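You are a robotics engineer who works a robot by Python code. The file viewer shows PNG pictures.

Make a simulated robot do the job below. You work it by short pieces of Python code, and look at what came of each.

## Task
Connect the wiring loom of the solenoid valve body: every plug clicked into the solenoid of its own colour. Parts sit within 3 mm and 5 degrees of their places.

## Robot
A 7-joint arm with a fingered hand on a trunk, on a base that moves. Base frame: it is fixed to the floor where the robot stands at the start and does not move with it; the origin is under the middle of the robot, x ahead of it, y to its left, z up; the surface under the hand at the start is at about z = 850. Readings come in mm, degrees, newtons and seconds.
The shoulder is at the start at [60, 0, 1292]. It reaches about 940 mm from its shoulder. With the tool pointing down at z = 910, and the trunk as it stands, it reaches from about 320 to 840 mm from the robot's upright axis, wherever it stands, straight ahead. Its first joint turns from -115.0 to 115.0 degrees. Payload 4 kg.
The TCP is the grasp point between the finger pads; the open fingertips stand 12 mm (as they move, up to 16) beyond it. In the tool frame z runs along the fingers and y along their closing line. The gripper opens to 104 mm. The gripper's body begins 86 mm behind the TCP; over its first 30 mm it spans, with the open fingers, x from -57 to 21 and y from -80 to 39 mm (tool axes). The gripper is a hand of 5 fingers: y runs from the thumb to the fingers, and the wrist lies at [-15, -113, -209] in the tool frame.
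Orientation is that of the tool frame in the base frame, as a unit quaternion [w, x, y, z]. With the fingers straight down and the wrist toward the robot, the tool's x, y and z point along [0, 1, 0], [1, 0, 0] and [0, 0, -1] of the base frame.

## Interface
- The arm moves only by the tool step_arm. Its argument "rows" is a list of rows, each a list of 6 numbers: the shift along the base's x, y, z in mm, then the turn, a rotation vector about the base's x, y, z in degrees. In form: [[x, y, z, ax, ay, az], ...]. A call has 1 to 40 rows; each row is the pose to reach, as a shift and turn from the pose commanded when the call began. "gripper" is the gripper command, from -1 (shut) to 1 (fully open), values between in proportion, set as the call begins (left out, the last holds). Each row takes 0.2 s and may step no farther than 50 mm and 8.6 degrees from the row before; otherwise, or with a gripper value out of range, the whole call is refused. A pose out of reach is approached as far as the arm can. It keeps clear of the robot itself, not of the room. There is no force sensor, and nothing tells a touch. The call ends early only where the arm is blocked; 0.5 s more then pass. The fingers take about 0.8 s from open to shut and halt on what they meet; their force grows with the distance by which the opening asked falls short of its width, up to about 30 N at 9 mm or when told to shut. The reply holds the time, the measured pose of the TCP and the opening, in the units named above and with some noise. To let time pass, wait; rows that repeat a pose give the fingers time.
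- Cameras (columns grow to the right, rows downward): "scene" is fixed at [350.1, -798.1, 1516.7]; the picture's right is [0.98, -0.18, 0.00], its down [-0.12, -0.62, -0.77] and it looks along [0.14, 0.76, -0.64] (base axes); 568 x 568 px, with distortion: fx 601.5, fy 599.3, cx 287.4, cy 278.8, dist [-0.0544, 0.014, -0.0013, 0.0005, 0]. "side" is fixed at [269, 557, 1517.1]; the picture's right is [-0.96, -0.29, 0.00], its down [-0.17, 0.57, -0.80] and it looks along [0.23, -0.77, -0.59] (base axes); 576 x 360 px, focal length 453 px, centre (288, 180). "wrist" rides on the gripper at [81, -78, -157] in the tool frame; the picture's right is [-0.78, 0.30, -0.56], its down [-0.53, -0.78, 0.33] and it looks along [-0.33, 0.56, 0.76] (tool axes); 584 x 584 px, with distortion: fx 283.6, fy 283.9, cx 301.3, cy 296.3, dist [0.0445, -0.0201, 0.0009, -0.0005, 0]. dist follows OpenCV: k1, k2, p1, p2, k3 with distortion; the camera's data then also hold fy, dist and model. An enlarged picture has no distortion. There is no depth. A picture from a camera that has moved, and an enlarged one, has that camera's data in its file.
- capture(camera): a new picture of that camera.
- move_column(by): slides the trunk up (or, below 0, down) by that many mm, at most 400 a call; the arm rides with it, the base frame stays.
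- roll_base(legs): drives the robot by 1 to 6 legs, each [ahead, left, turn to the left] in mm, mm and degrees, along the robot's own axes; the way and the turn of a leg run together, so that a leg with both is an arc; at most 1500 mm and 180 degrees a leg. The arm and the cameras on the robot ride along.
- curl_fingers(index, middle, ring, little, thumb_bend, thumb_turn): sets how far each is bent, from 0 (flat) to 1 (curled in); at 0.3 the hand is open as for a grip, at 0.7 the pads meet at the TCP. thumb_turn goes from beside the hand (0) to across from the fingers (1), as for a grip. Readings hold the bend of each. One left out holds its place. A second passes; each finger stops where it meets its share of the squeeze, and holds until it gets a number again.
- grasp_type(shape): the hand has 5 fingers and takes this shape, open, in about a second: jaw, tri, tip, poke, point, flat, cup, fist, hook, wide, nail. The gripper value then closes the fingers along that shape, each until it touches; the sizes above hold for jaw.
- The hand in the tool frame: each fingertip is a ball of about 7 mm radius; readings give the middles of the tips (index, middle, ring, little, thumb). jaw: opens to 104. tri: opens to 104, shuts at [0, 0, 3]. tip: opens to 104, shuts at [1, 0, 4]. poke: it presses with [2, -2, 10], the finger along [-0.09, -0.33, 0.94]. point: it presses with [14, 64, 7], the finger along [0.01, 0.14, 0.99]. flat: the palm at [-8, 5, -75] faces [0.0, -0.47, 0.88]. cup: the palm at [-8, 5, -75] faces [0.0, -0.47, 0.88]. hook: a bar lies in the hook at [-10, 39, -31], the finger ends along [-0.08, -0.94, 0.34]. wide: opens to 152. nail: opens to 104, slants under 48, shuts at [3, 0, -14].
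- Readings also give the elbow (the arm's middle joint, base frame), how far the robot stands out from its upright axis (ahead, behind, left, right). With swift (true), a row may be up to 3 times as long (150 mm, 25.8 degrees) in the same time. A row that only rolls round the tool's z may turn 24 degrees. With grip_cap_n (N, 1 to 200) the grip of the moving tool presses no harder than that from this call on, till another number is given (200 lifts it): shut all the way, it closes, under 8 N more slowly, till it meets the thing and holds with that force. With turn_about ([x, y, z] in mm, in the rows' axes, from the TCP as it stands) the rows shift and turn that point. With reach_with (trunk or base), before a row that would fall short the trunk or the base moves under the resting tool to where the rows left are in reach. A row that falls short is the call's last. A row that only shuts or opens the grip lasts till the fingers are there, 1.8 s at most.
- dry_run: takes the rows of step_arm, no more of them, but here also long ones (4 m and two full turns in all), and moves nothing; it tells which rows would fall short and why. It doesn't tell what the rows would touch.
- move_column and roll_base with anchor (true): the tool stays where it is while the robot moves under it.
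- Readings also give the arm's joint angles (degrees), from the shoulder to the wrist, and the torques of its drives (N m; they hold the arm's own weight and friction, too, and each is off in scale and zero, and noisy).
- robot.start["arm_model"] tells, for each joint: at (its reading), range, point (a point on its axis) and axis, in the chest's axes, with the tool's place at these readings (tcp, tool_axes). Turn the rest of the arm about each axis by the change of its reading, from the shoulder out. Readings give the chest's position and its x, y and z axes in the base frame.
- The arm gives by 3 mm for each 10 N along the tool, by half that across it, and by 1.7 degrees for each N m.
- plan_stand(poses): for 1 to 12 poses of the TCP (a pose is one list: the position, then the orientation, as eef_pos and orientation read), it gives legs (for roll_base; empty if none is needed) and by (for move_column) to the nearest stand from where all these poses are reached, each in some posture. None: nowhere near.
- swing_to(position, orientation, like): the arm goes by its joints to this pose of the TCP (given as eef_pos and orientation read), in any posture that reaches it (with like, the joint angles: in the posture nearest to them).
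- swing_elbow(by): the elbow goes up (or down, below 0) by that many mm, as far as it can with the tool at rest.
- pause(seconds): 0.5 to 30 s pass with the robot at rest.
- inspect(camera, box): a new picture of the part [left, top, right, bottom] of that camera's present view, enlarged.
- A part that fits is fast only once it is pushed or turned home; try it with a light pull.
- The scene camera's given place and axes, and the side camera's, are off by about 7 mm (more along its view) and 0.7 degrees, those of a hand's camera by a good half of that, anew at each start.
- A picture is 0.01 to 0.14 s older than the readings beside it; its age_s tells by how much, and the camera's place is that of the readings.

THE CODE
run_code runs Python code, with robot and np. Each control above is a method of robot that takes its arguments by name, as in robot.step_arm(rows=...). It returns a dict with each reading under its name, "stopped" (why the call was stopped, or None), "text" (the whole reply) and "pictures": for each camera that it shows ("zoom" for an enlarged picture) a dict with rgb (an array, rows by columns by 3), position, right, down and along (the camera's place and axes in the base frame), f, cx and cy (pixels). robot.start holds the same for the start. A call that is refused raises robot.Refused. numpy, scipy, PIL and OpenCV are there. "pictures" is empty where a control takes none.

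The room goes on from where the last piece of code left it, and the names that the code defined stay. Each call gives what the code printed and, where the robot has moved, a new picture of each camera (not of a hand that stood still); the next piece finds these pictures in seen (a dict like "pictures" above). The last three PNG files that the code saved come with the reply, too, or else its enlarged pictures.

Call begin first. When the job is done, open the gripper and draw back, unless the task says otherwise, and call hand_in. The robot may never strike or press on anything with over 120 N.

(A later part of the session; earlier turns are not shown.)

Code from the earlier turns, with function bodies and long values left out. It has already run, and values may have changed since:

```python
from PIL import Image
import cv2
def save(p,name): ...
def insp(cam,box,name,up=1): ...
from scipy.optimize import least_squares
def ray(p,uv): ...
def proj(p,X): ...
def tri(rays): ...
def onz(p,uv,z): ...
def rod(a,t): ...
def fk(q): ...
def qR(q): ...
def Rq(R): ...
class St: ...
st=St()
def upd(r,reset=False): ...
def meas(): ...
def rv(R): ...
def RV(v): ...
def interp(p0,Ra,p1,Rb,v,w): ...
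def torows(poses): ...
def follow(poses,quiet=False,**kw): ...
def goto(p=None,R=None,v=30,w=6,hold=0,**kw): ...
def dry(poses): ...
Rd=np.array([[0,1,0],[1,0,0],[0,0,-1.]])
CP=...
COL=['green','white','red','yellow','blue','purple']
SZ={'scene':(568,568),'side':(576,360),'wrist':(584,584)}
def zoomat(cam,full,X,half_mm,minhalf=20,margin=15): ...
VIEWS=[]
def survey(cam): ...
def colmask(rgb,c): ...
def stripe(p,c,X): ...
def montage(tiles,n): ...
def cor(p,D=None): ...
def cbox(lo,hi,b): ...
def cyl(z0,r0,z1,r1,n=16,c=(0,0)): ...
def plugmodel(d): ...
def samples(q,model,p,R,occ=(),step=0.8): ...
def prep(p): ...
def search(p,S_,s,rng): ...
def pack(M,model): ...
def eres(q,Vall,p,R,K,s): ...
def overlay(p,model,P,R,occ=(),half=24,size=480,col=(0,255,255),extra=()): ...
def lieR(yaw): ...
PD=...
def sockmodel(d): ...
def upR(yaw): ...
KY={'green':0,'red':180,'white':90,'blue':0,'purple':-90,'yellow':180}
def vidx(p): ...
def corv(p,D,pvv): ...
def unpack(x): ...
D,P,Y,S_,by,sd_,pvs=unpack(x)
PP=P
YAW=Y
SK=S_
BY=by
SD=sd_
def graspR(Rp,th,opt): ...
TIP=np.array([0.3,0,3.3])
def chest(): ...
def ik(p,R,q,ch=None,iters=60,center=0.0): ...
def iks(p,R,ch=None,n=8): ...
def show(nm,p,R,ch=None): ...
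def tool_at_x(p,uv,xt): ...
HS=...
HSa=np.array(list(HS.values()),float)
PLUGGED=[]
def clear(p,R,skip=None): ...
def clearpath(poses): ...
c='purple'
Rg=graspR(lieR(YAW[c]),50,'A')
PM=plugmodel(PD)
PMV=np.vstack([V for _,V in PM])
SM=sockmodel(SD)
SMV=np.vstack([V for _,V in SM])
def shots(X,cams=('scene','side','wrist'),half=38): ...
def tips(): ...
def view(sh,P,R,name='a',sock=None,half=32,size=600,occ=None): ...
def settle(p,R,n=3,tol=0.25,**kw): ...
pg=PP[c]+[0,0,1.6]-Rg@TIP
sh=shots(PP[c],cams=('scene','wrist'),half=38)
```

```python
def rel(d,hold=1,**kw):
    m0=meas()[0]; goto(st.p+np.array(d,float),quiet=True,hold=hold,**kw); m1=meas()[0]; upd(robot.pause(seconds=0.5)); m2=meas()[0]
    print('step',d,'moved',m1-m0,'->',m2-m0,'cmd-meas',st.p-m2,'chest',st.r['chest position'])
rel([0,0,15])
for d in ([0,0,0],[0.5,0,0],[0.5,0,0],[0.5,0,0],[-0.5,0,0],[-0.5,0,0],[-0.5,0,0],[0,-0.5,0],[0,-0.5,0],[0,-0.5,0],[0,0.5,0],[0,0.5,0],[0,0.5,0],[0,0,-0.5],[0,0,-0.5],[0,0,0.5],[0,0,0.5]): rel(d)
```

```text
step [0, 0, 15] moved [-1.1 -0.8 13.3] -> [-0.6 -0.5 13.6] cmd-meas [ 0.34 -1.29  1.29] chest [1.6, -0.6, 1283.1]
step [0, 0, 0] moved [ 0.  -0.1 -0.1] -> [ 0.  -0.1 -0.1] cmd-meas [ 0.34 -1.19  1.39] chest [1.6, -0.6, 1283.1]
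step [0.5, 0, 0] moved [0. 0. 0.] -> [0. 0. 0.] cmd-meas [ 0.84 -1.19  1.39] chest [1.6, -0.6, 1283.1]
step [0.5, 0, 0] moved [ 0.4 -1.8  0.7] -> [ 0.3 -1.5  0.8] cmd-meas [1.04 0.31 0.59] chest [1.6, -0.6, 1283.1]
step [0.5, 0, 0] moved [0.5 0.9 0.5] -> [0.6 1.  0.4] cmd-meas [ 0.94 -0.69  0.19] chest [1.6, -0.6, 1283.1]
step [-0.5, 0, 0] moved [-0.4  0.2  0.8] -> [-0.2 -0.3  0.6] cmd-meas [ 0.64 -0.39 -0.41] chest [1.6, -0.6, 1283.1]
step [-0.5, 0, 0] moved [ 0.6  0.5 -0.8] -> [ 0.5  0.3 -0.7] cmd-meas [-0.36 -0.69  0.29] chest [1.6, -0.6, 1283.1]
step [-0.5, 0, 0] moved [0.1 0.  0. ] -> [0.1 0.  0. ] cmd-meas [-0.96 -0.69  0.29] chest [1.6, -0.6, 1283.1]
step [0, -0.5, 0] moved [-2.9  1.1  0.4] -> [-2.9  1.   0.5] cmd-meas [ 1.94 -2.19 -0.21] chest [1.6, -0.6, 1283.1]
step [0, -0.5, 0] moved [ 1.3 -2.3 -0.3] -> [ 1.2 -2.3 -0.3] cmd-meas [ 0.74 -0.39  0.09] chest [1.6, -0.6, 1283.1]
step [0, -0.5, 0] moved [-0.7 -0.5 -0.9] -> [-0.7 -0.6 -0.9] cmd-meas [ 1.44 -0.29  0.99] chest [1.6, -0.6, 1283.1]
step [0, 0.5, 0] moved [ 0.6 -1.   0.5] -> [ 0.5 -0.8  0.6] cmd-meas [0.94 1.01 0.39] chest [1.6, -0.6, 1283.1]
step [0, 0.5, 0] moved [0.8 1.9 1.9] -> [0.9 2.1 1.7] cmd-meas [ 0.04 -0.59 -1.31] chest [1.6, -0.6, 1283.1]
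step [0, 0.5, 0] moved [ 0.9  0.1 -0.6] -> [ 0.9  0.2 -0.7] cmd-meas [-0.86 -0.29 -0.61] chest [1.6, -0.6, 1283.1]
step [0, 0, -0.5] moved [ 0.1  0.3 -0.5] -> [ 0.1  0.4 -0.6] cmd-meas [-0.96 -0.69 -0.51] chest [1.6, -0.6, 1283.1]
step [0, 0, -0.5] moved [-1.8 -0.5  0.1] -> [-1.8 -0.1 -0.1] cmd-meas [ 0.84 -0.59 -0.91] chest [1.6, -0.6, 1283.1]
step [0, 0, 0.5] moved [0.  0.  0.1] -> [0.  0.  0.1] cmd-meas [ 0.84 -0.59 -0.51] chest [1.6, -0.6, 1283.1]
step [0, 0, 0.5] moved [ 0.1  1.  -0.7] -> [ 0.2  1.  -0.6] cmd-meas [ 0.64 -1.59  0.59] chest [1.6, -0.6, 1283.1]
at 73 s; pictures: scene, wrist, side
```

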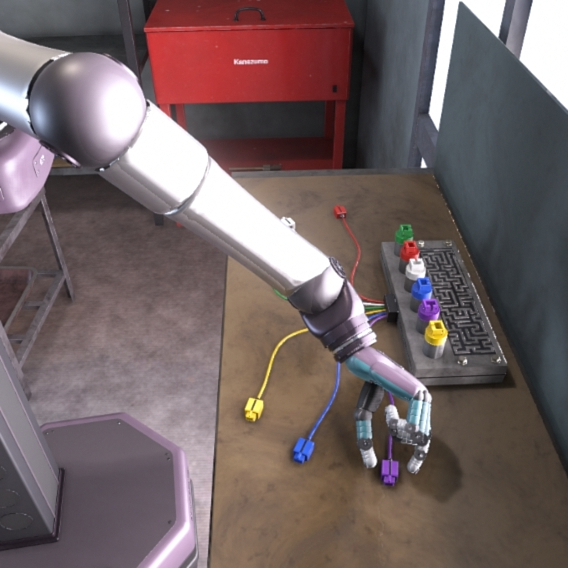

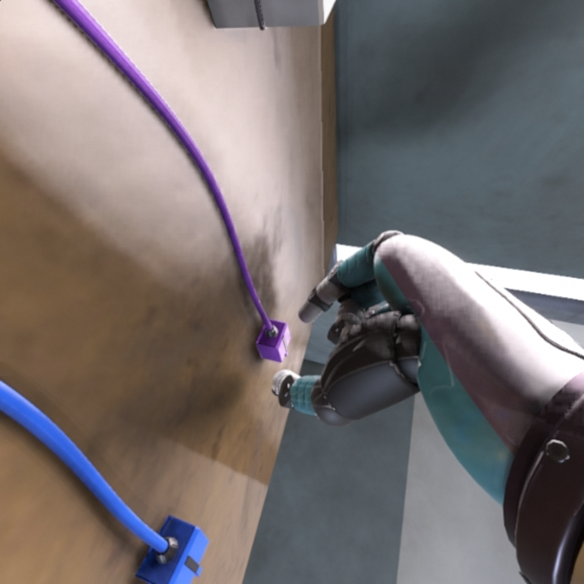

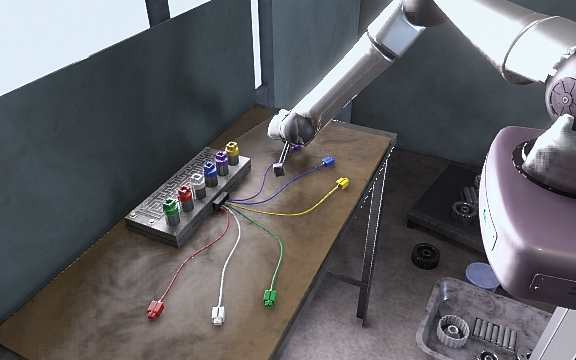

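```python
cmds=[(np.array([297.8,-341,1182.5]),Rd)]+[(np.array(p,float),R) for p,R in CP]
for V,(cp_,cR_),pvv in zip(VIEWS[2:],cmds,pvs[2:]):
    f=V['full']; mp,mR=V['pose']; Rc=np.c_[f['right'],f['down'],f['along']]
    print('meas',mR.T@(f['position']-mp),rv(mR.T@Rc),'cmd',cR_.T@(f['position']-cp_),rv(cR_.T@Rc),'cor',cR_.T@(f['position']+pvv[:3]-cp_))
X0=tips()[0].copy(); full=dict(robot.capture(camera='scene')['pictures']['scene'])
u,v=proj(full,X0)[0]; box=[int(u-35),int(v-75),int(u+35),int(v-5)]
def grab():
    p=robot.inspect(camera='scene',box=box)['pictures']['zoom']; return p,cv2.cvtColor(p['rgb'],cv2.COLOR_RGB2GRAY).astype(np.float32)
p0,g0=grab(); s=p0['f']/((X0-p0['position'])@p0['along']); tmpl=g0[150:420,230:380]
for d in ([0.5,0,0],[0.5,0,0],[0.5,0,0],[-0.5,0,0],[-0.5,0,0],[-0.5,0,0],[0,0,0.5],[0,0,0.5],[0,0,-0.5],[0,0,-0.5]):
    goto(st.p+np.array(d,float),quiet=True,hold=1); upd(robot.pause(seconds=0.5)); _,g=grab()
    m=cv2.matchTemplate(g,tmpl,cv2.TM_CCOEFF_NORMED); m=cv2.resize(m[130:171,210:251],None,fx=10,fy=10,interpolation=cv2.INTER_CUBIC); j=np.unravel_index(m.argmax(),m.shape)
    print(d,'image shift mm',np.array([(j[1]-204.5)/10,(j[0]-204.5)/10])/s,'cmd-meas',st.p-meas()[0])
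Image.fromarray(p0['rgb']).save('a.png')
```

```text
meas [  82.3  -77.4 -157. ] [-38.66  38.46 143.53] cmd [  82.3  -77.5 -157. ] [-38.66  38.46 143.53] cor [  81.7   -77.86 -157.1 ]
meas [  80.02  -76.62 -157.28] [-38.6   38.51 143.6 ] cmd [  81.4  -78.4 -157.5] [-38.48  38.43 143.65] cor [  81.58  -77.51 -156.78]
meas [  81.12  -76.62 -156.28] [-38.51  38.56 143.59] cmd [  82.5  -76.9 -157.3] [-38.38  38.48 143.64] cor [  83.18  -76.86 -156.73]
meas [  80.66  -77.83 -157.12] [-38.56  38.56 143.55] cmd [  82.27  -77.09 -157.6 ] [-38.7   38.59 143.5 ] cor [  82.71  -76.88 -157.56]
meas [  80.75  -78.81 -156.23] [-38.71  38.51 143.41] cmd [  81.48  -77.16 -157.08] [-38.54  38.53 143.5 ] cor [  81.5   -77.09 -157.23]
meas [  81.96  -77.96 -157.54] [-38.49  38.41 143.82] cmd [  82.34  -77.25 -157.51] [-38.57  38.17 143.7 ] cor [  82.14  -77.14 -157.75]
meas [  83.31  -76.64 -156.89] [-38.72  38.47 143.64] cmd [  82.18  -77.61 -157.77] [-38.54  38.17 143.48] cor [  81.94  -78.21 -158.21]
meas [  82.38  -77.01 -156.14] [-38.72  38.37 143.73] cmd [  82.67  -78.11 -156.53] [-38.62  38.53 143.71] cor [  82.54  -78.01 -157.13]
meas [  80.35  -77.12 -157.35] [-38.49  38.28 143.62] cmd [  82.98  -76.9  -156.87] [-38.52  38.39 143.75] cor [  82.79  -77.37 -156.58]
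[0.5, 0, 0] image shift mm [-0.02  0.04] cmd-meas [ 1.14 -1.59  0.59]
[0.5, 0, 0] image shift mm [ 0.87 -1.08] cmd-meas [ 0.74 -2.79 -0.71]
[0.5, 0, 0] image shift mm [ 0.86 -1.02] cmd-meas [ 1.24 -2.69 -0.61]
[-0.5, 0, 0] image shift mm [ 0.87 -1.04] cmd-meas [ 0.74 -2.69 -0.71]
[-0.5, 0, 0] image shift mm [-0.01 -0.52] cmd-meas [ 0.54 -0.79 -0.01]
[-0.5, 0, 0] image shift mm [ 0.02 -0.53] cmd-meas [ 0.04 -0.79 -0.01]
[0, 0, 0.5] image shift mm [ 0.01 -0.53] cmd-meas [ 0.04 -0.79  0.49]
[0, 0, 0.5] image shift mm [ 0.38 -0.62] cmd-meas [ 0.94 -0.79  0.39]
[0, 0, -0.5] image shift mm [0.41 0.56] cmd-meas [ 1.34  0.41 -0.31]
[0, 0, -0.5] image shift mm [0.43 0.53] cmd-meas [ 1.34  0.41 -0.81]
at 83 s; pictures: scene, wrist, side, a.png
```

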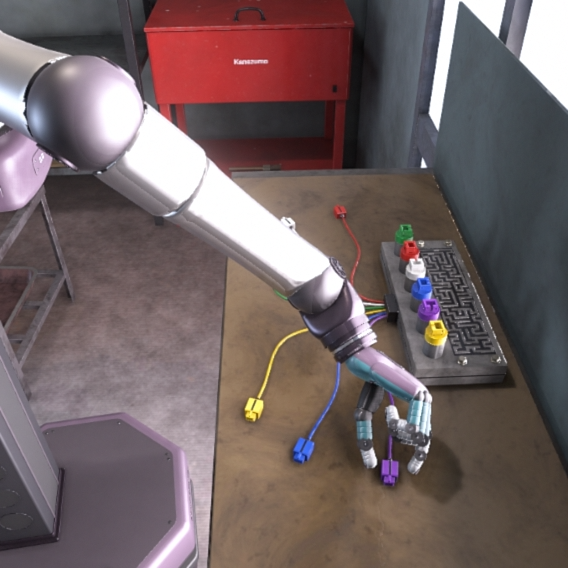

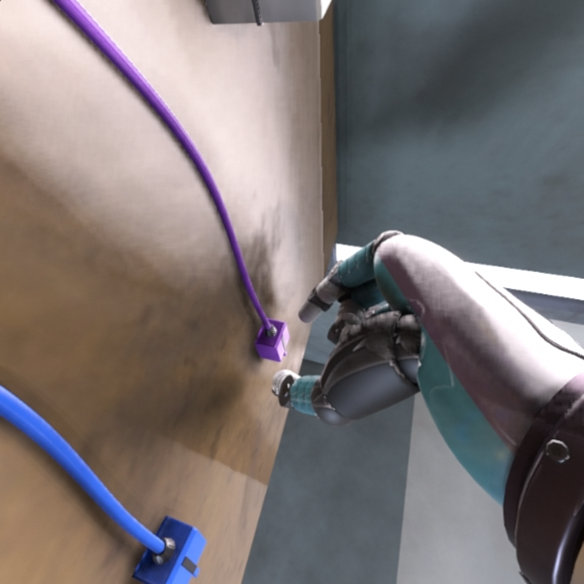

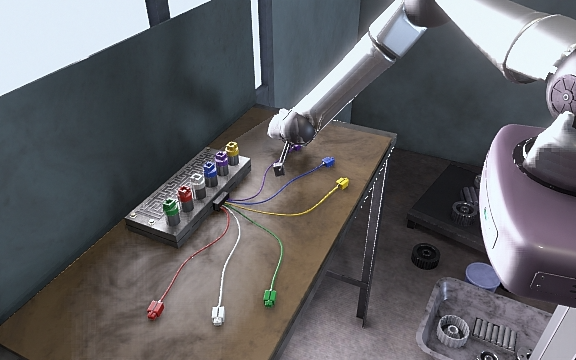

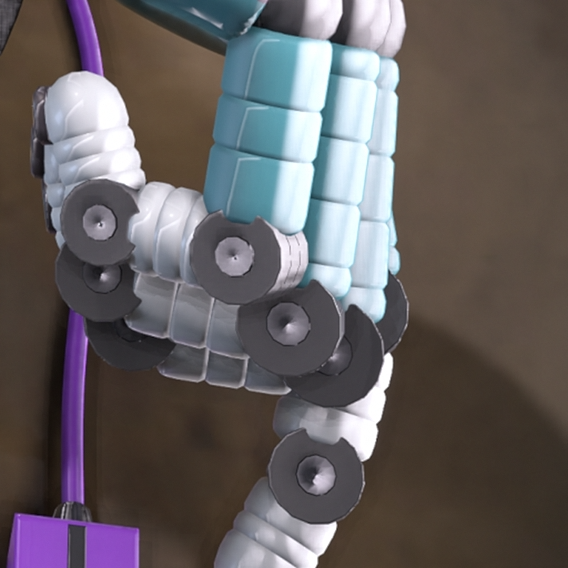

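```python
st.p=st.p+[-0.6,1.0,0]
pg=PP[c]+[0,0,1.8]-Rg@TIP
goto(pg,Rg,v=5,hold=1)
goto(gripper=-1,grip_cap_n=5,hold=6); print(st.r['fingertips'])
goto(gripper=-1,grip_cap_n=25,hold=4); print(st.r['fingertips'])
sh=shots(PP[c],cams=('scene','wrist'),half=38); view(sh,PP[c],lieR(YAW[c]),half=36)
```

```text
at [550.5, -420.6, 873.7] err [ 0.53 -0.2  -0.2 ] [ 0.02 -0.07  0.17] q [53.0, 89.2, 36.2, 74.0, 31.9, -57.2, -109.9] w 35.3
at [550.5, -420.5, 873.6] err [ 0.53 -0.1  -0.3 ] [ 0.02 -0.07  0.17] q [53.1, 89.2, 36.2, 74.0, 31.8, -57.2, -109.9] w 11.8
[[0.5, 11.9, 5.1], [-9.9, -2.4, -56.7], [-25.4, -5.6, -63.9], [-36.7, -5.8, -69.6], [-0.1, -18.1, 3.3]]
at [550.5, -420.5, 873.6] err [ 0.53 -0.1  -0.3 ] [ 0.02 -0.07  0.17] q [53.1, 89.2, 36.2, 74.0, 31.8, -57.2, -109.9] w 8.8
[[0.9, 10.5, 4.3], [-8.3, -1.2, -57.9], [-24.4, -5.1, -65.3], [-36.8, -6.5, -69.7], [0.4, -16.1, 2.5]]
at 88 s; pictures: scene, wrist, side, a.png
```

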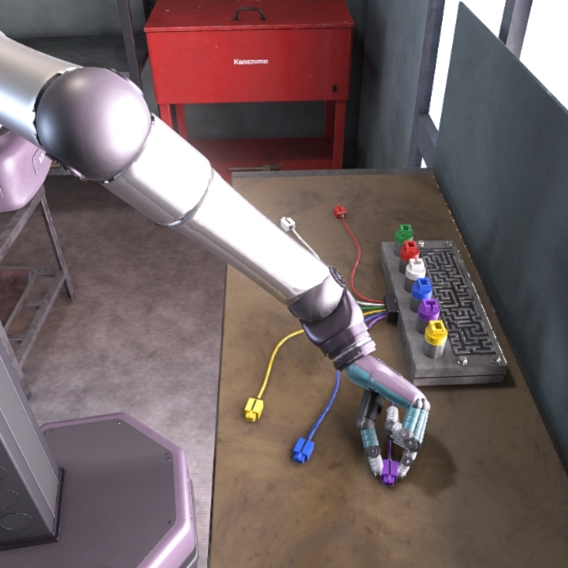

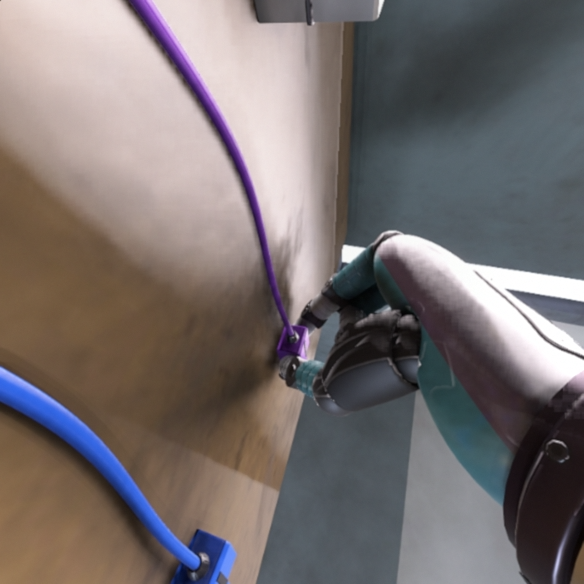

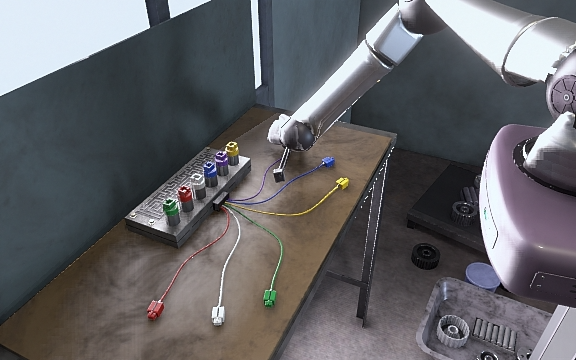

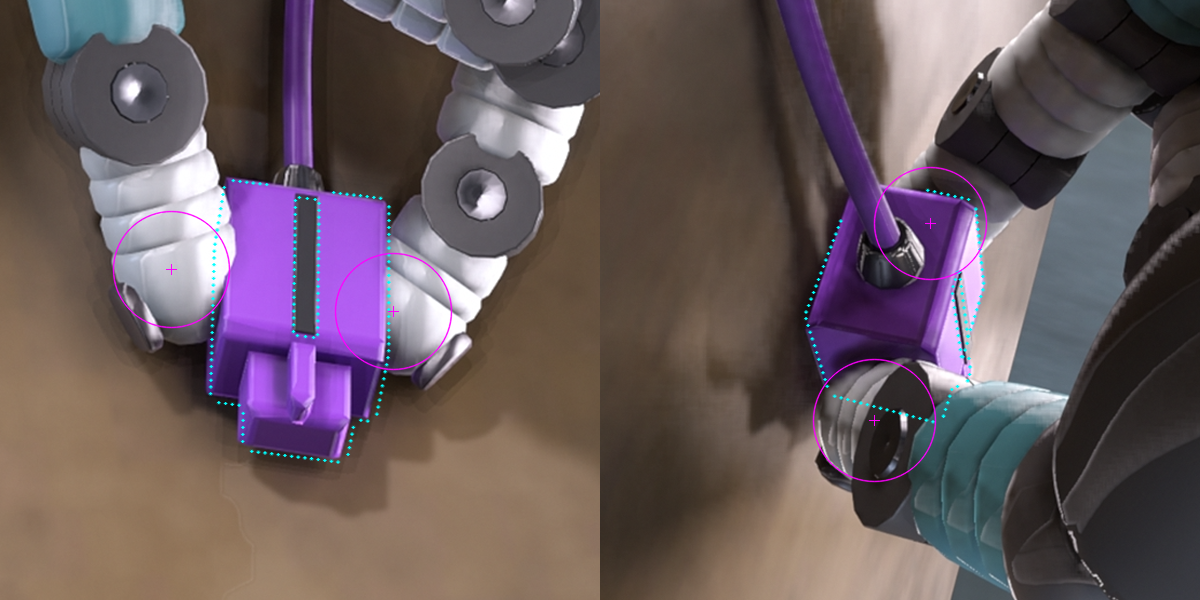

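```python
def handspheres():
    tp,tR=st.p,st.R; f=np.array(st.r['fingertips']); H={k:np.array(v,float) for k,v in HS.items()}
    it=np.r_[f[0],7.5]; tt=np.r_[f[4],8.5]; H['iDIP'][1]=f[0][1]+11; H['iPIP'][1]=f[0][1]*.7+23; H['tIP'][1]=f[4][1]-11
    ch=[[it,H['iDIP'],H['iPIP'],H['iMCP'],H['palm2'],H['fl2'],H['fl1'],H['wrist']],[tt,H['tIP'],H['tMCP'],H['tbase']],[H['lDIP'],H['lPIP'],H['lMCP'],H['palm1'],H['fl2']],[H['rDIP'],H['rPIP'],np.array([-28,28,-85,11])],[H['mDIP'],H['mPIP'],np.array([-8,30,-88,11])],[H['cam'],H['cam']]]
    o=[]
    for cc in ch:
        for a,b in zip(cc[:-1],cc[1:]): o+=[a+(b-a)*t for t in (0,.25,.5,.75,1)]
    o=np.array(o); o[:,:3]=o[:,:3]@tR.T+tp
    el=np.array(st.r['elbow']); w=HSa[1,:3]@tR.T+tp
    return np.vstack([o,[np.r_[w+(el-w)*t,50] for t in np.linspace(0,1,10)]])
def hidden(q,X,sph,pad=1.0):
    o=q['position']; d=X-o; L=np.linalg.norm(d,axis=1); d=d/L[:,None]
    C=sph[:,:3]-o; keep=np.linalg.norm(C,axis=1)>sph[:,3]+15; C=C[keep]; r=sph[keep,3]
    t=np.clip(d@C.T,0,L[:,None]); D=np.linalg.norm(t[...,None]*d[:,None,:]-C[None],axis=2)
    return (D<r+pad).any(1)
def matches(p,q,model,P,R,col,rng,sph,others=()):
    S_,s=samples(q,model,P,R,occ=others)
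    if not S_: return [],s
    X=np.array([model[i][1][a]*(1-t)+model[i][1][b]*t for i,a,b,t,_,_ in S_])@R.T+P
    S_=[a for a,h in zip(S_,hidden(q,X,sph)) if not h]
    M=search(p,S_,s,rng)
    if 'm'+col not in p:
        m=colmask(p['rgb'],col)
        if col=='yellow':
            hsv=cv2.cvtColor(p['rgb'],cv2.COLOR_RGB2HSV).astype(int); m=m|((np.abs(hsv[...,0]-28)<6)&(hsv[...,1]>25)&(hsv[...,2]>235))|((np.abs(hsv[...,0]-24)<5)&(hsv[...,1]>170)&(hsv[...,2]>70))
        if col=='white':
            hsv=cv2.cvtColor(p['rgb'],cv2.COLOR_RGB2HSV).astype(int); m=(hsv[...,1]<55)&(hsv[...,2]>90)
        p['m'+col]=m
    m=p['m'+col]; H,W=m.shape
    def at(x): return m[int(np.clip(x[1],0,H-1)),int(np.clip(x[0],0,W-1))]
    out=[]
    for a in M:
        sg=-1 if model[a[0]][0]=='decal' else 1
        if at(a[4]-sg*a[5]*0.8*s) and (col=='white' or not at(a[4]+sg*a[5]*0.7*s)): out.append(a)
    return out,s
def fitplug(sh,P,R,col,rngs=(3,2,1.2,0.8,0.6),sock=None,verbose=True,prior=(4,8)):
    sph=handspheres(); P0,R0_=P.copy(),R.copy(); x=np.zeros(9); qs={k:cor(p) for k,p in sh.items()}
    def Q(k,x):
        q=qs[k]
        return dict(q,position=q['position']+x[6:9]) if k=='wrist' else q
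    for rng in rngs:
        P,R=P0+x[:3],RV(x[3:6])@R0_; T=[]
        for k,p in sh.items():
            q=Q(k,x); oth=[]
            if sock: Rs=upR(KY[sock]+BY); oth=[V@Rs.T+SK[sock] for _,V in SM]
            M,s=matches(p,q,PM,P,R,col,rng,sph,oth)
            if len(M)>5: T.append((k,'p',pack(M,PM),s,M))
            if sock and k=='wrist':
                M,s=matches(p,q,SM,SK[sock],Rs,sock,rng,sph,[V@R.T+P for kk,V in PM if kk!='decal'])
                if len(M)>5: T.append((k,'s',pack(M,SM),s,M))
        def res(x):
            o=[eres(Q(k,x),PMV,P0+x[:3],RV(x[3:6])@R0_,K,s) if t=='p' else eres(Q(k,x),SMV,SK[sock],Rs,K,s) for k,t,K,s,_ in T]
            o=np.concatenate(o) if o else np.zeros(0); fs=max(0.12,rng*0.15)
            return np.r_[np.sign(o)*np.sqrt(2*np.log1p((o/fs)**2/2)*2)*0.5,x[:3]/prior[0],x[3:6]/prior[1],x[6:]/0.7]
        so=least_squares(res,x,max_nfev=20); x=so.x
    P,R=P0+x[:3],RV(x[3:6])@R0_; sd=np.sqrt(np.diag(np.linalg.inv(so.jac.T@so.jac)))
    info=[]
    for k,t,K,s,_ in T:
        e=eres(Q(k,x),PMV,P,R,K,s) if t=='p' else eres(Q(k,x),SMV,SK[sock],Rs,K,s); info.append(f'{k}{t}:{(np.abs(e)<.25).sum()}/{len(e)}')
    st.wshift=x[6:9]; st.sd=sd
    if verbose: print('fit d',x[:6],'wshift',x[6:],'sd',sd[:6],*info)
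    return P,R
def wsh(sh):
    o=dict(sh)
    if 'wrist' in o: o['wrist']=dict(o['wrist'],position=o['wrist']['position']+st.wshift)
    return o
def sethold(P,R): st.hP=st.R.T@(P-st.p); st.hR=st.R.T@R
def held(): return st.p+st.R@st.hP,st.R@st.hR
def holdinfo():
    z=st.hR[2]; print('held at',st.hP,'theta %.1f'%np.degrees(np.arctan2(z[2],-z[1])),'tool y in plug',st.hR[1],'tips in plug',[(st.hR.T@(np.array(st.r['fingertips'][i])-st.hP)) for i in (0,4)])
def look(col,sock=None,name='a',update=True,half=32,size=560,**kw):
    P,R=held(); sh=shots(P+(R[:,2]*8 if sock else 0),half=42); P,R=fitplug(sh,P,R,col,sock=sock,**kw)
    if update: sethold(P,R); holdinfo()
    if name: view(wsh(sh),P,R,name,sock,half=half,size=size)
    st.sh=sh; st.P,st.Rp=P,R
    if sock:
        Rs=upR(KY[sock]+BY); tipp=Rs.T@(P+R[:,2]*PD[6]-SK[sock]); print('nose tip in socket frame (lat,key,depth)',tipp,'rot',rv(Rs.T@R))
    return P,R
sethold(PP[c],lieR(YAW[c]))
goto(st.p+[0,0,40],v=8); upd(robot.pause(seconds=0.5)); look(c)
```

```text
at [549.8, -419.9, 914.0] err [-0.17  0.5   0.1 ] [-0.13 -0.05  0.19] q [54.6, 84.3, 37.9, 78.5, 34.2, -58.0, -112.1] w 8.7
fit d [-0.42  0.35  0.15 -1.17  2.78 -0.52] wshift [-0.23  0.01 -1.24] sd [0.19 0.37 0.57 0.44 0.34 0.23] scenep:90/97 wristp:25/27
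held at [ 1.69 -0.52  4.21] theta 48.0 tool y in plug [ 1.    0.04 -0.01] tips in plug [array([10.99,  0.96,  0.5 ]), array([-15.66,   1.49,  -0.28])]
at 90 s; pictures: scene, wrist, side, a.png
```

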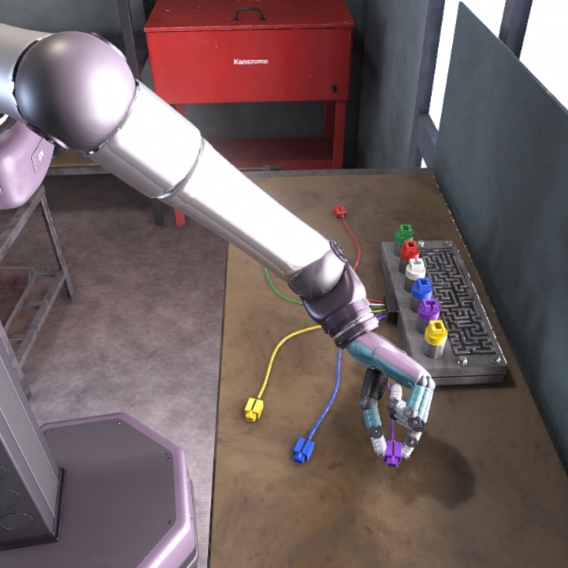

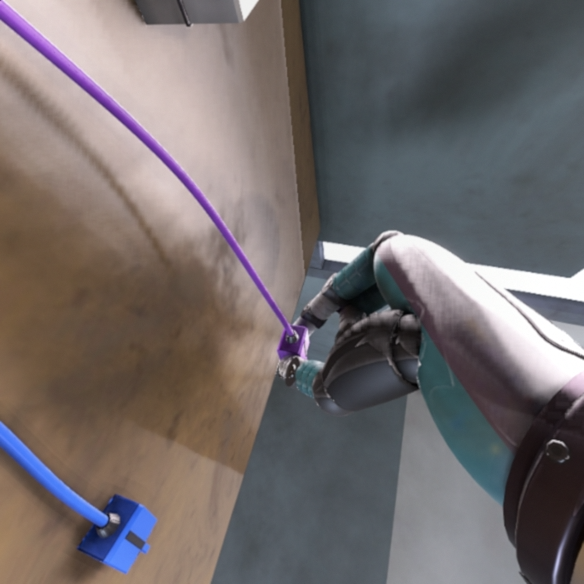

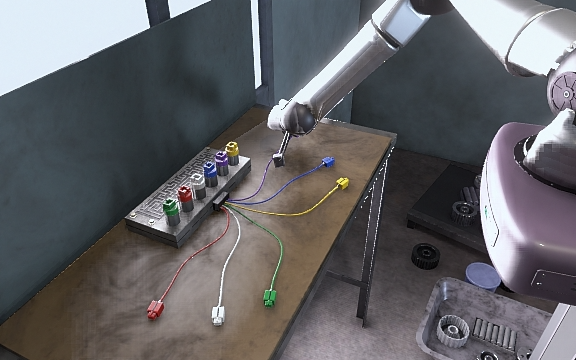

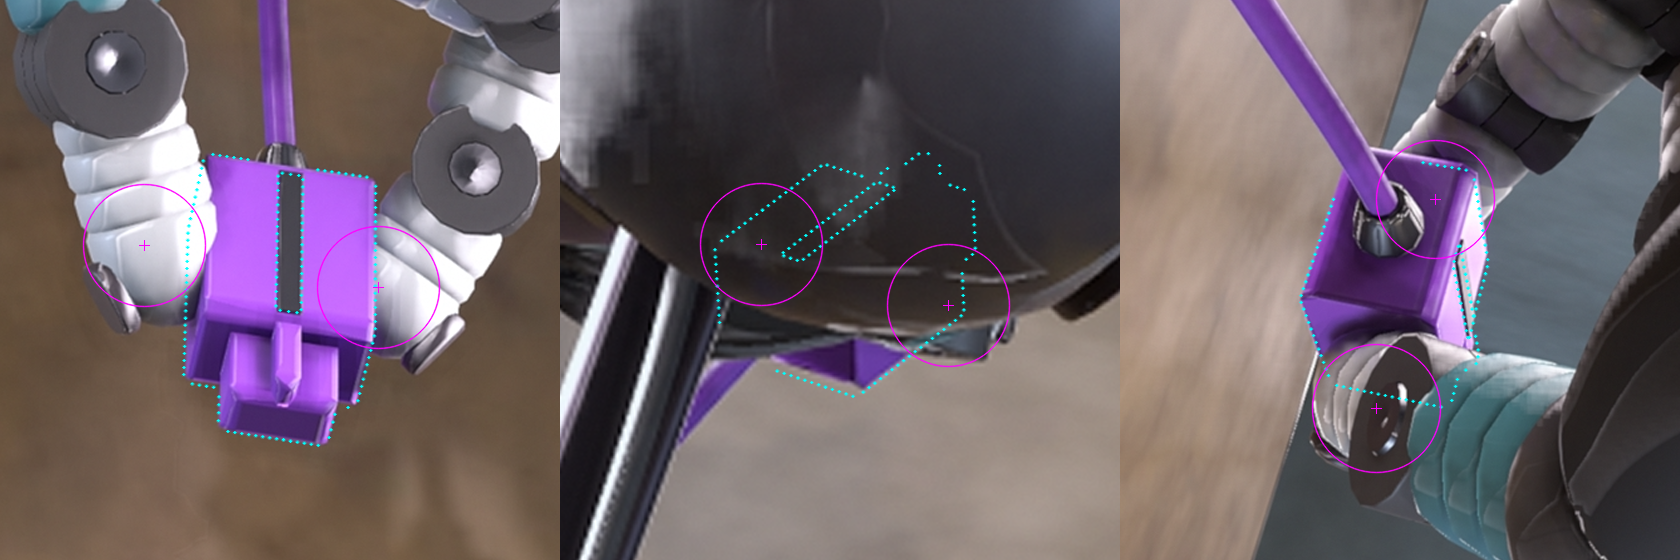

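```python
def toolfor(P,R):
    Rt=R@st.hR.T; return P-Rt@st.hP,Rt
def plugpath(W,v=20,w=5):
    cur=held(); out=[]
    for P,R in W:
        out+=[toolfor(*a) for a in interp(cur[0],cur[1],np.array(P,float),R,v,w)]; cur=(np.array(P,float),R)
    return out
def run(path,minc=5,**kw):
    cl=clearpath(path); print(cl)
    assert min(v[0] for v in cl.values())>minc,'too close'
    sub=path[::max(1,len(path)//12)]+[path[-1]]; t=dry(sub); 
    if not t.startswith('every row'): print(t); raise RuntimeError('reach')
    r=follow(path,**kw); upd(robot.pause(seconds=0.6))
def above(col,h): return SK[col]+[0,0,PD[6]+h],upR(KY[col]+BY)
P,R=held(); Rs=upR(KY[c]+BY); Rm=RV(rv(Rs@R.T)*0.45)@R
run(plugpath([([580,-350,970],Rm),([640,-270,1005],Rs),above(c,25)]))
look(c,sock=c,half=45)
```

```text
{'table': (55.3, 'iDIP'), 'wall': (84.0, 'iPIP'), 'body': (80.4, 'iMCP'), 'sock': (40.4, 'lPIP')}
at [668.6, -223.4, 996.6] err [-0.48 -1.59  0.37] [-0.11  0.11 -0.2 ] q [43.6, 73.6, 12.8, 62.2, 62.5, 44.2, -63.4] w 8.7
fit d [ 0.18  1.05  1.63  1.49 -0.39  0.23] wshift [1.59 0.5  0.38] sd [0.29 0.54 0.37 0.31 0.31 0.5 ] sidep:38/47 wristp:37/45
held at [ 3.57 -0.52  3.72] theta 49.5 tool y in plug [ 1.    0.04 -0.01] tips in plug [array([10.96,  2.13,  2.1 ]), array([-15.69,   2.52,   1.24])]
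nose tip in socket frame (lat,key,depth) [  0.07  -1.56 -26.64] rot [ 1.53  0.16 -0.23]
at 97 s; pictures: scene, wrist, side, a.png
```

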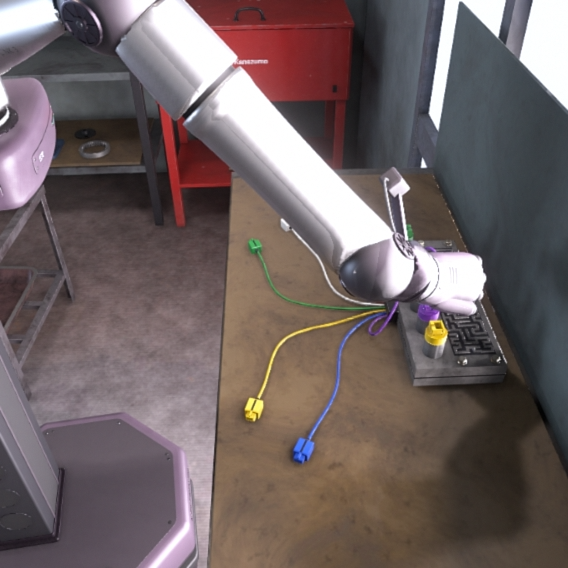

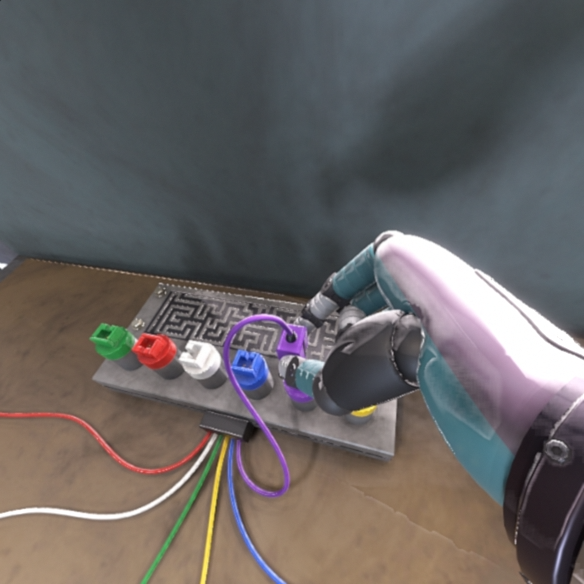

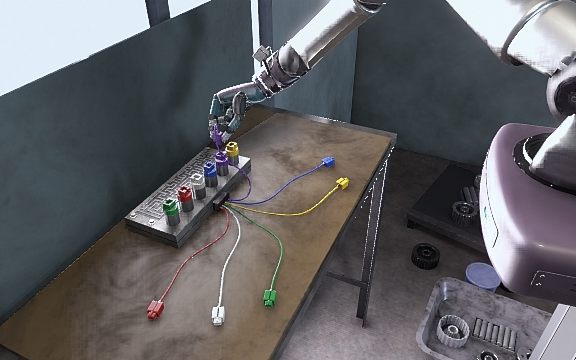

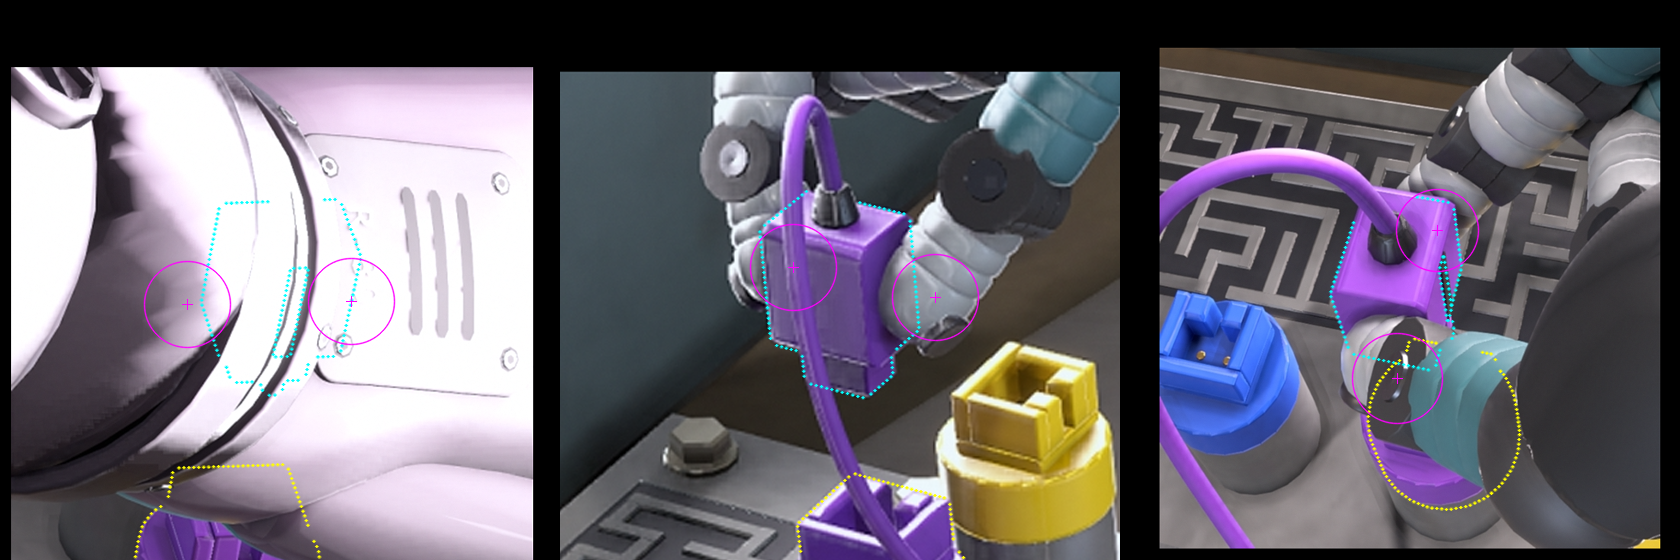

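```python
def movecam(q,x,piv):
    Rr=RV(x[3:6]); o=dict(q); o['position']=Rr@(q['position']-piv)+piv+x[:3]
    for k in('right','down','along'): o[k]=Rr@q[k]
    return o
def locwrist(skip=(),verbose=True):
    full=dict(robot.capture(camera='wrist')['pictures']['wrist']); full['cam']='wrist'; sph=handspheres(); piv=st.p.copy(); L=[]
    for cc in COL:
        if cc in skip: continue
        X=SK[cc]+[0,0,-10]
        p=zoomat('wrist',cor(full),X,30,margin=25)
        if p is not None: L.append((cc,p,cor(p),upR(KY[cc]+BY)))
    x=np.zeros(6); T=[]
    for rng in (2.5,1.5,0.8):
        T=[]
        for cc,p,q,Rs in L:
            oth=[V@Rs.T+SK[cc]+[0,0,11] for kk,V in PM if kk!='decal'] if cc in PLUGGED else []
            M,s=matches(p,movecam(q,x,piv),SM,SK[cc],Rs,cc,rng,sph,oth)
            if len(M)>12: T.append((cc,q,Rs,pack(M,SM),s))
        def res(x):
            o=[eres(movecam(q,x,piv),SMV,SK[cc],Rs,K,s) for cc,q,Rs,K,s in T]; o=np.concatenate(o) if o else np.zeros(0); fs=max(0.12,rng*0.15)
            return np.r_[np.sign(o)*np.sqrt(4*np.log1p((o/fs)**2/2))*0.4,x[:3]/0.9,x[3:]/0.2]
        so=least_squares(res,x,max_nfev=15); x=so.x
    sd=np.sqrt(np.diag(np.linalg.inv(so.jac.T@so.jac)))
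    if verbose: print('wrist loc',x,'sd',sd[:3],*[f'{cc}:{(np.abs(eres(movecam(q,x,piv),SMV,SK[cc],Rs,K,s))<.25).sum()}/{len(K[0])}' for cc,q,Rs,K,s in T])
    return x,piv,sd[:3]
_cor0=cor
def cor(p,D=None):
    q=_cor0(p,D)
    if 'adj' in p: q=movecam(q,*p['adj'])
    return q
import inspect as _i
def fitplug(sh,P,R,col,rngs=(3,2,1.2,0.8,0.6),sock=None,verbose=True,prior=(4,8),wsd=0.7):
    sph=handspheres(); P0,R0_=P.copy(),R.copy(); x=np.zeros(9); qs={k:cor(p) for k,p in sh.items()}
    def Q(k,x):
        q=qs[k]
        return dict(q,position=q['position']+x[6:9]) if k=='wrist' else q
    for rng in rngs:
        P,R=P0+x[:3],RV(x[3:6])@R0_; T=[]
        for k,p in sh.items():
            q=Q(k,x); oth=[]
            if sock: Rs=upR(KY[sock]+BY); oth=[V@Rs.T+SK[sock] for _,V in SM]
            M,s=matches(p,q,PM,P,R,col,rng,sph,oth)
            if len(M)>5: T.append((k,pack(M,PM),s))
        def res(x):
            o=[eres(Q(k,x),PMV,P0+x[:3],RV(x[3:6])@R0_,K,s) for k,K,s in T]
            o=np.concatenate(o) if o else np.zeros(0); fs=max(0.12,rng*0.15)
            return np.r_[np.sign(o)*np.sqrt(4*np.log1p((o/fs)**2/2))*0.5,x[:3]/prior[0],x[3:6]/prior[1],x[6:]/wsd]
        so=least_squares(res,x,max_nfev=20); x=so.x
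    P,R=P0+x[:3],RV(x[3:6])@R0_; sd=np.sqrt(np.diag(np.linalg.inv(so.jac.T@so.jac)))
    info=[f'{k}:{(np.abs(eres(Q(k,x),PMV,P,R,K,s))<.25).sum()}/{len(K[0])}' for k,K,s in T]
    st.wshift=x[6:9]; st.sd=sd
    if verbose: print('fit d',x[:6],'wshift',x[6:],'sd',sd[:6],*info)
    return P,R
def look(col,sock=None,name='a',update=True,half=32,size=560,guess=None,cams=('scene','side','wrist'),**kw):
    P,R=held() if guess is None else guess
    sh=shots(P+(R[:,2]*5 if sock else 0),half=44,cams=cams); wsd=0.7
    if sock and 'wrist' in sh:
        x,piv,sd=locwrist(skip=[sock]); sh['wrist']['adj']=(x,piv); wsd=np.hypot(sd,0.15)
    P,R=fitplug(sh,P,R,col,sock=sock,wsd=wsd,**kw)
    if update: sethold(P,R); holdinfo()
    if name: view(wsh(sh),P,R,name,sock,half=half,size=size)
    st.sh=sh; st.P,st.Rp=P,R
    if sock:
        Rs=upR(KY[sock]+BY); tipp=Rs.T@(P+R[:,2]*PD[6]-SK[sock]); st.tipp=tipp; print('NOSE in socket frame (lat,key,depth)',tipp,'rot',rv(Rs.T@R))
    return P,R
look(c,sock=c,name=None)
run(plugpath([above(c,5)],v=6)); look(c,sock=c,half=36)
```

```text
wrist loc [ 0.91 -0.97  0.68 -0.11  0.08 -0.05] sd [0.14 0.05 0.2 ] green:120/128 white:104/105 red:120/120 blue:75/88
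fit d [ 0.41 -1.21 -0.81 -0.09 -0.55 -0.46] wshift [0.17 0.05 0.05] sd [0.11 0.15 0.11 0.29 0.33 0.46] side:30/40 wrist:35/47
held at [2.2  0.1  3.57] theta 49.5 tool y in plug [1.   0.04 0.  ] tips in plug [array([10.37,  0.89,  1.43]), array([-16.26,   1.49,   0.3 ])]
NOSE in socket frame (lat,key,depth) [  0.85  -0.42 -25.83] rot [1.52 0.73 0.22]
{'table': (108.5, 'lPIP'), 'wall': (84.0, 'iPIP'), 'body': (70.8, 'lPIP'), 'sock': (21.6, 'lPIP')}
at [668.6, -221.6, 976.0] err [0.08 0.02 0.49] [ 0.03  0.09 -0.03] q [42.8, 75.7, 12.4, 60.8, 61.7, 43.2, -63.8] w 8.7
wrist loc [ 0.31  0.7  -0.39 -0.04  0.02 -0.07] sd [0.11 0.05 0.2 ] green:117/130 white:108/109 red:122/122 blue:58/63
fit d [-0.44  0.45  0.65  0.26 -0.63 -0.04] wshift [0.15 0.04 0.08] sd [0.1  0.15 0.14 0.44 0.38 0.53] side:22/33 wrist:30/40
held at [ 2.9  -0.42  3.32] theta 49.9 tool y in plug [1.   0.03 0.01] tips in plug [array([10.85,  1.27,  2.18]), array([-15.77,   1.89,   0.77])]
NOSE in socket frame (lat,key,depth) [-0.31 -0.49 -5.65] rot [0.35 0.59 0.04]
at 99 s; pictures: scene, wrist, side, a.png
```

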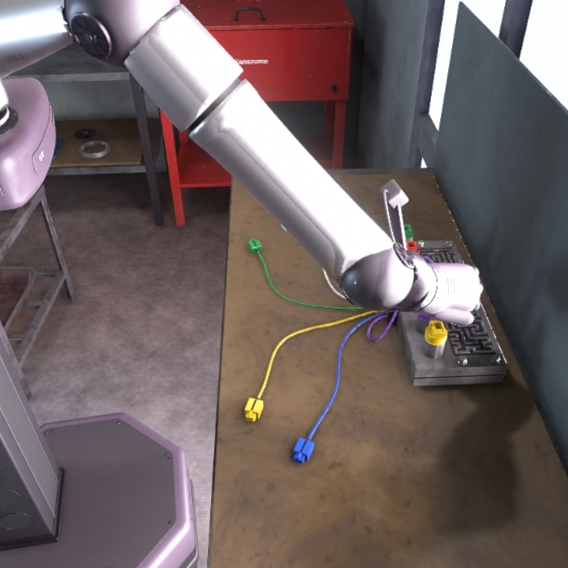

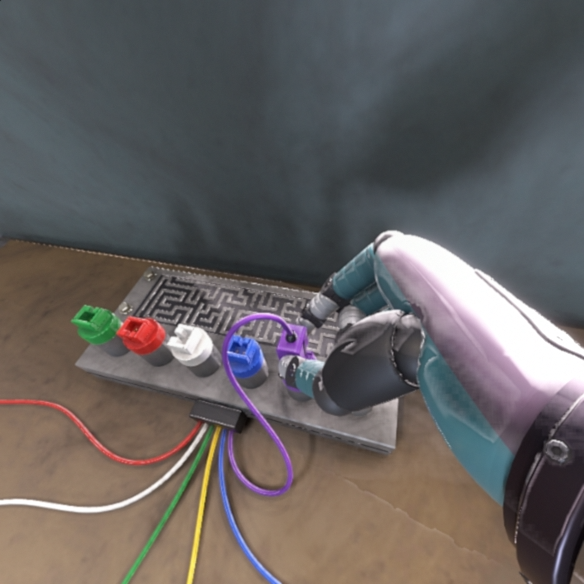

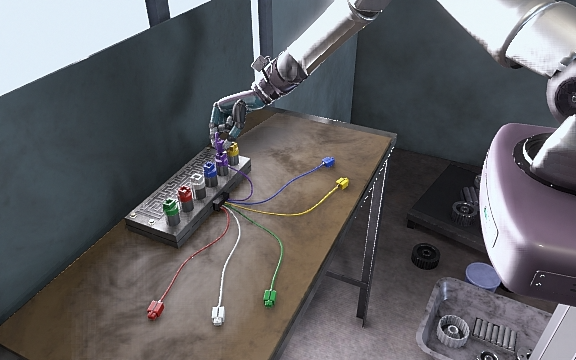

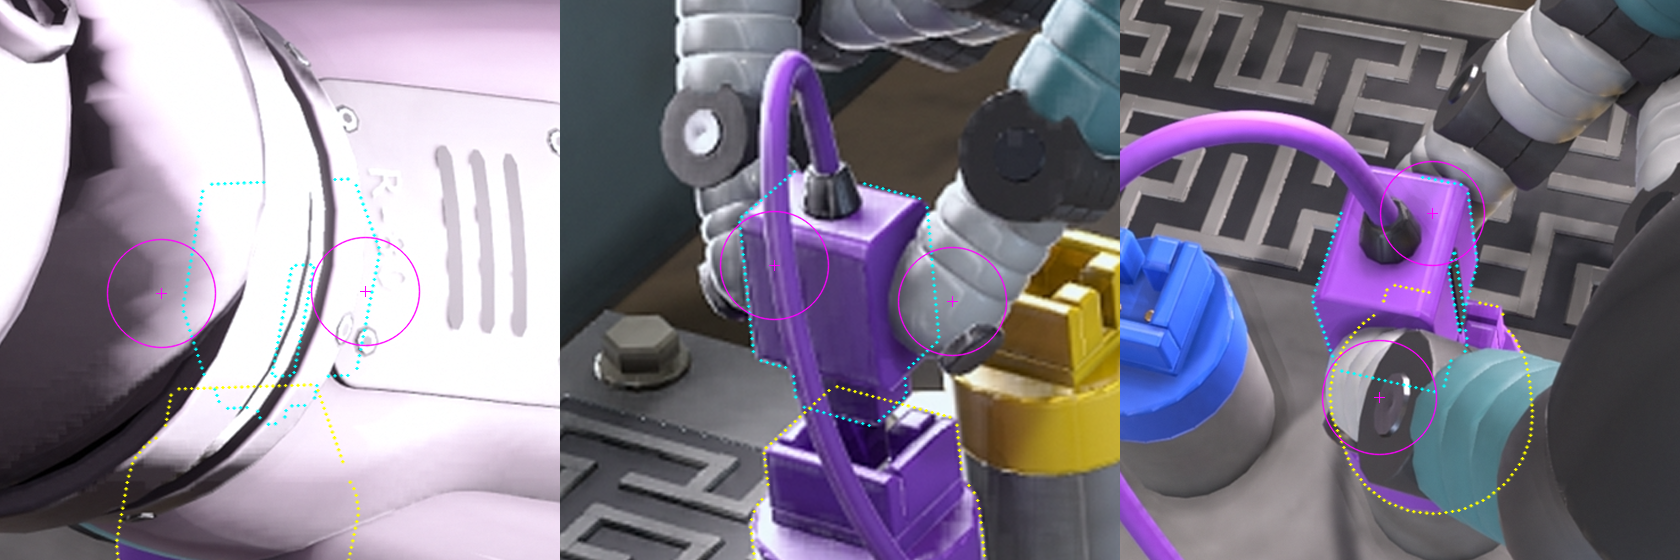

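```python
def torq(n=4):
    T=[];Q=[]
    for i in range(n):
        upd(robot.pause(seconds=0.5)); T.append(st.r['joint torques']); Q.append(st.r['joint angles'])
    return np.mean(T,0),np.mean(Q,0)
def force(T,Tref,q):
    t,Rf,pts,ax=fk(q); J=np.cross(ax,t+Rf@TIP-pts)/1000
    w=np.array([1,1,1,1,2,2,4.]); return -np.linalg.lstsq(J*w[:,None],(T-Tref)*w,rcond=None)[0]
Tref,_=torq(3)
P,R=above(c,-3); P=P+Rs@np.array([-0.15,-0.2,0])
follow(plugpath([(P,R)],v=2)); T,q=torq(3); print('F',force(T,Tref,q)); look(c,sock=c,half=30)
```

```text
at [669.6, -221.0, 969.8] err [0.75 0.85 2.91] [-0.14  0.04 -0.14] q [42.3, 76.4, 12.0, 60.0, 61.4, 42.9, -63.4] w 8.6
F [ 1.59 -0.13  3.18]
wrist loc [ 0.54 -0.06 -0.45 -0.    0.05 -0.05] sd [0.1  0.05 0.2 ] green:119/124 white:108/109 red:121/122 blue:64/67
fit d [ 0.87  0.13  1.84 -2.24 -1.23 -0.16] wshift [0.08 0.01 0.07] sd [0.11 0.15 0.14 0.55 0.61 0.57] side:21/28 wrist:27/34
held at [4.3  0.39 2.08] theta 47.9 tool y in plug [1.   0.03 0.04] tips in plug [array([9.9 , 1.35, 4.34]), array([-16.58,   1.7 ,   2.68])]
NOSE in socket frame (lat,key,depth) [1.2  0.21 1.14] rot [-2.03  1.55  0.16]
at 103 s; pictures: scene, wrist, side, a.png
```

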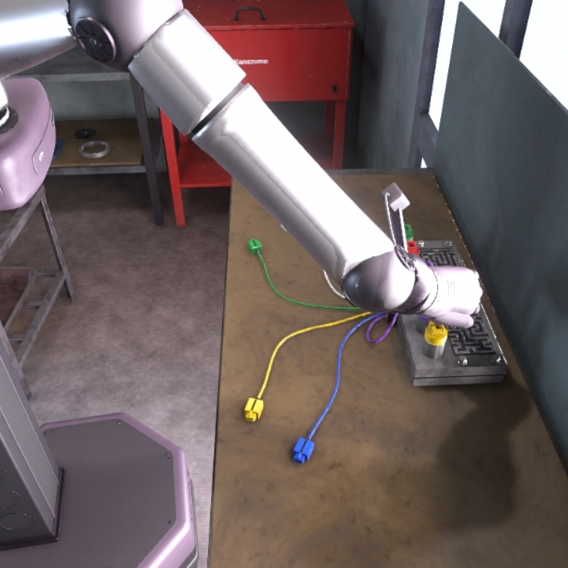

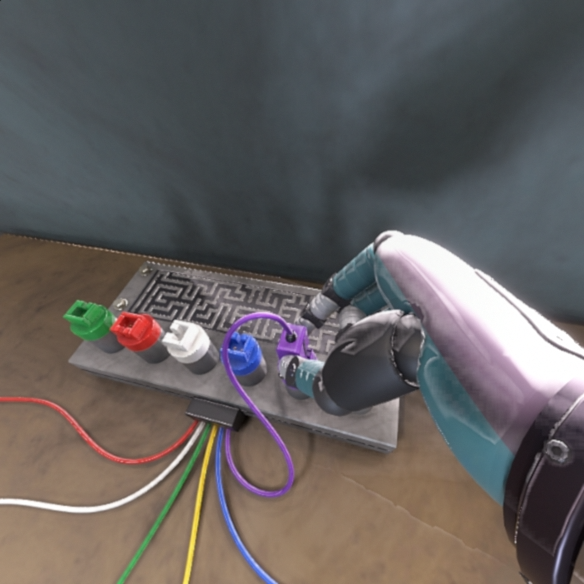

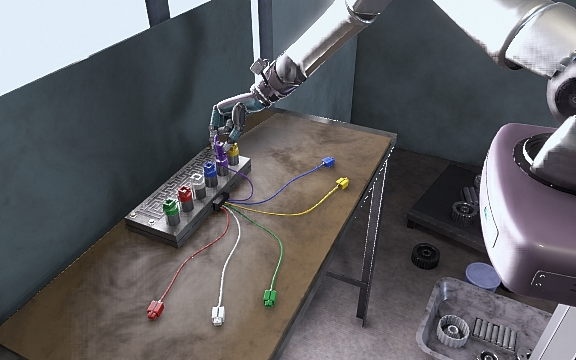

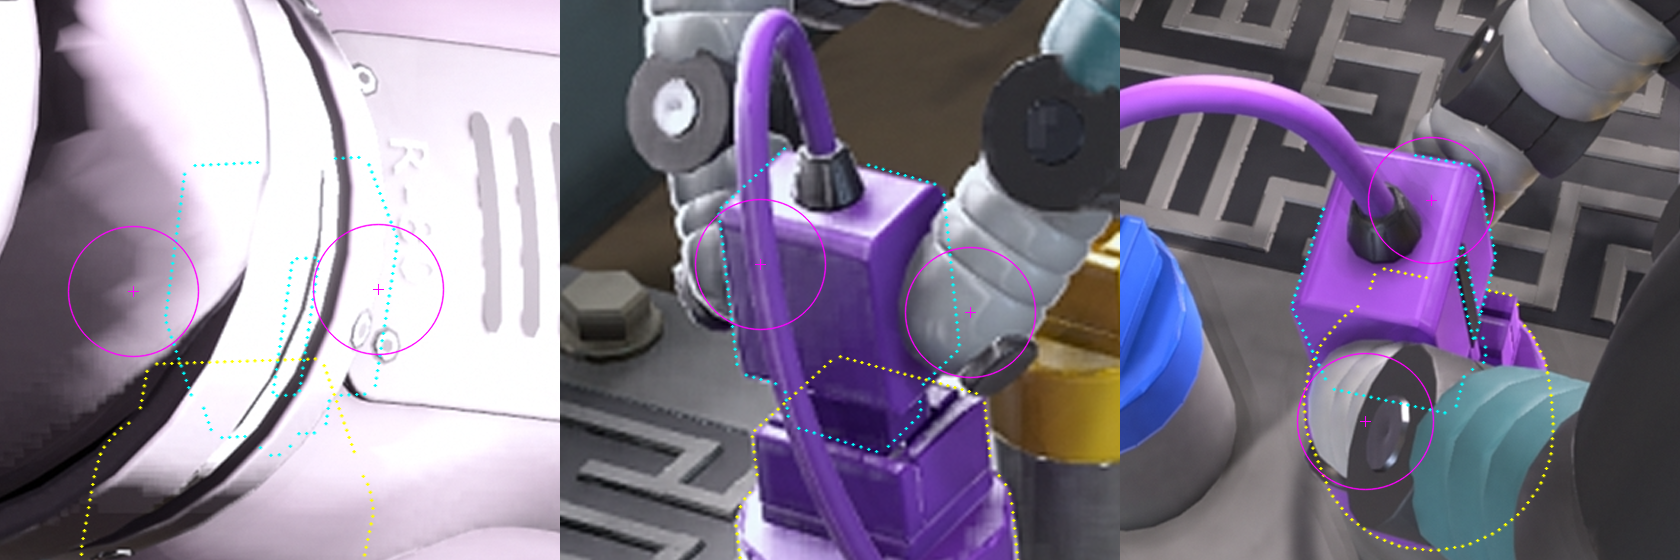

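```python
goto(st.p+Rs@np.array([-1.3,0,0]),hold=1); T,q=torq(3); print('F',force(T,Tref,q)); look(c,sock=c,half=30,update=False)
```

```text
at [669.1, -220.8, 969.6] err [1.53 0.85 2.71] [-0.15 -0.11 -0.19] q [42.5, 76.4, 12.2, 60.2, 61.5, 42.7, -63.7] w 8.6
F [4.48 0.03 2.76]
wrist loc [-0.56 -0.7   0.36 -0.01  0.03  0.07] sd [0.1  0.05 0.2 ] green:120/125 white:109/110 red:122/123 blue:59/64
fit d [ 0.48 -0.35 -0.2  -1.23 -0.1   0.84] wshift [0.07 0.01 0.04] sd [0.1  0.16 0.17 0.7  0.49 0.66] side:21/26 wrist:24/30
NOSE in socket frame (lat,key,depth) [0.53 0.87 1.32] rot [-3.22  1.85 -0.69]
at 106 s; pictures: scene, wrist, side, a.png
```

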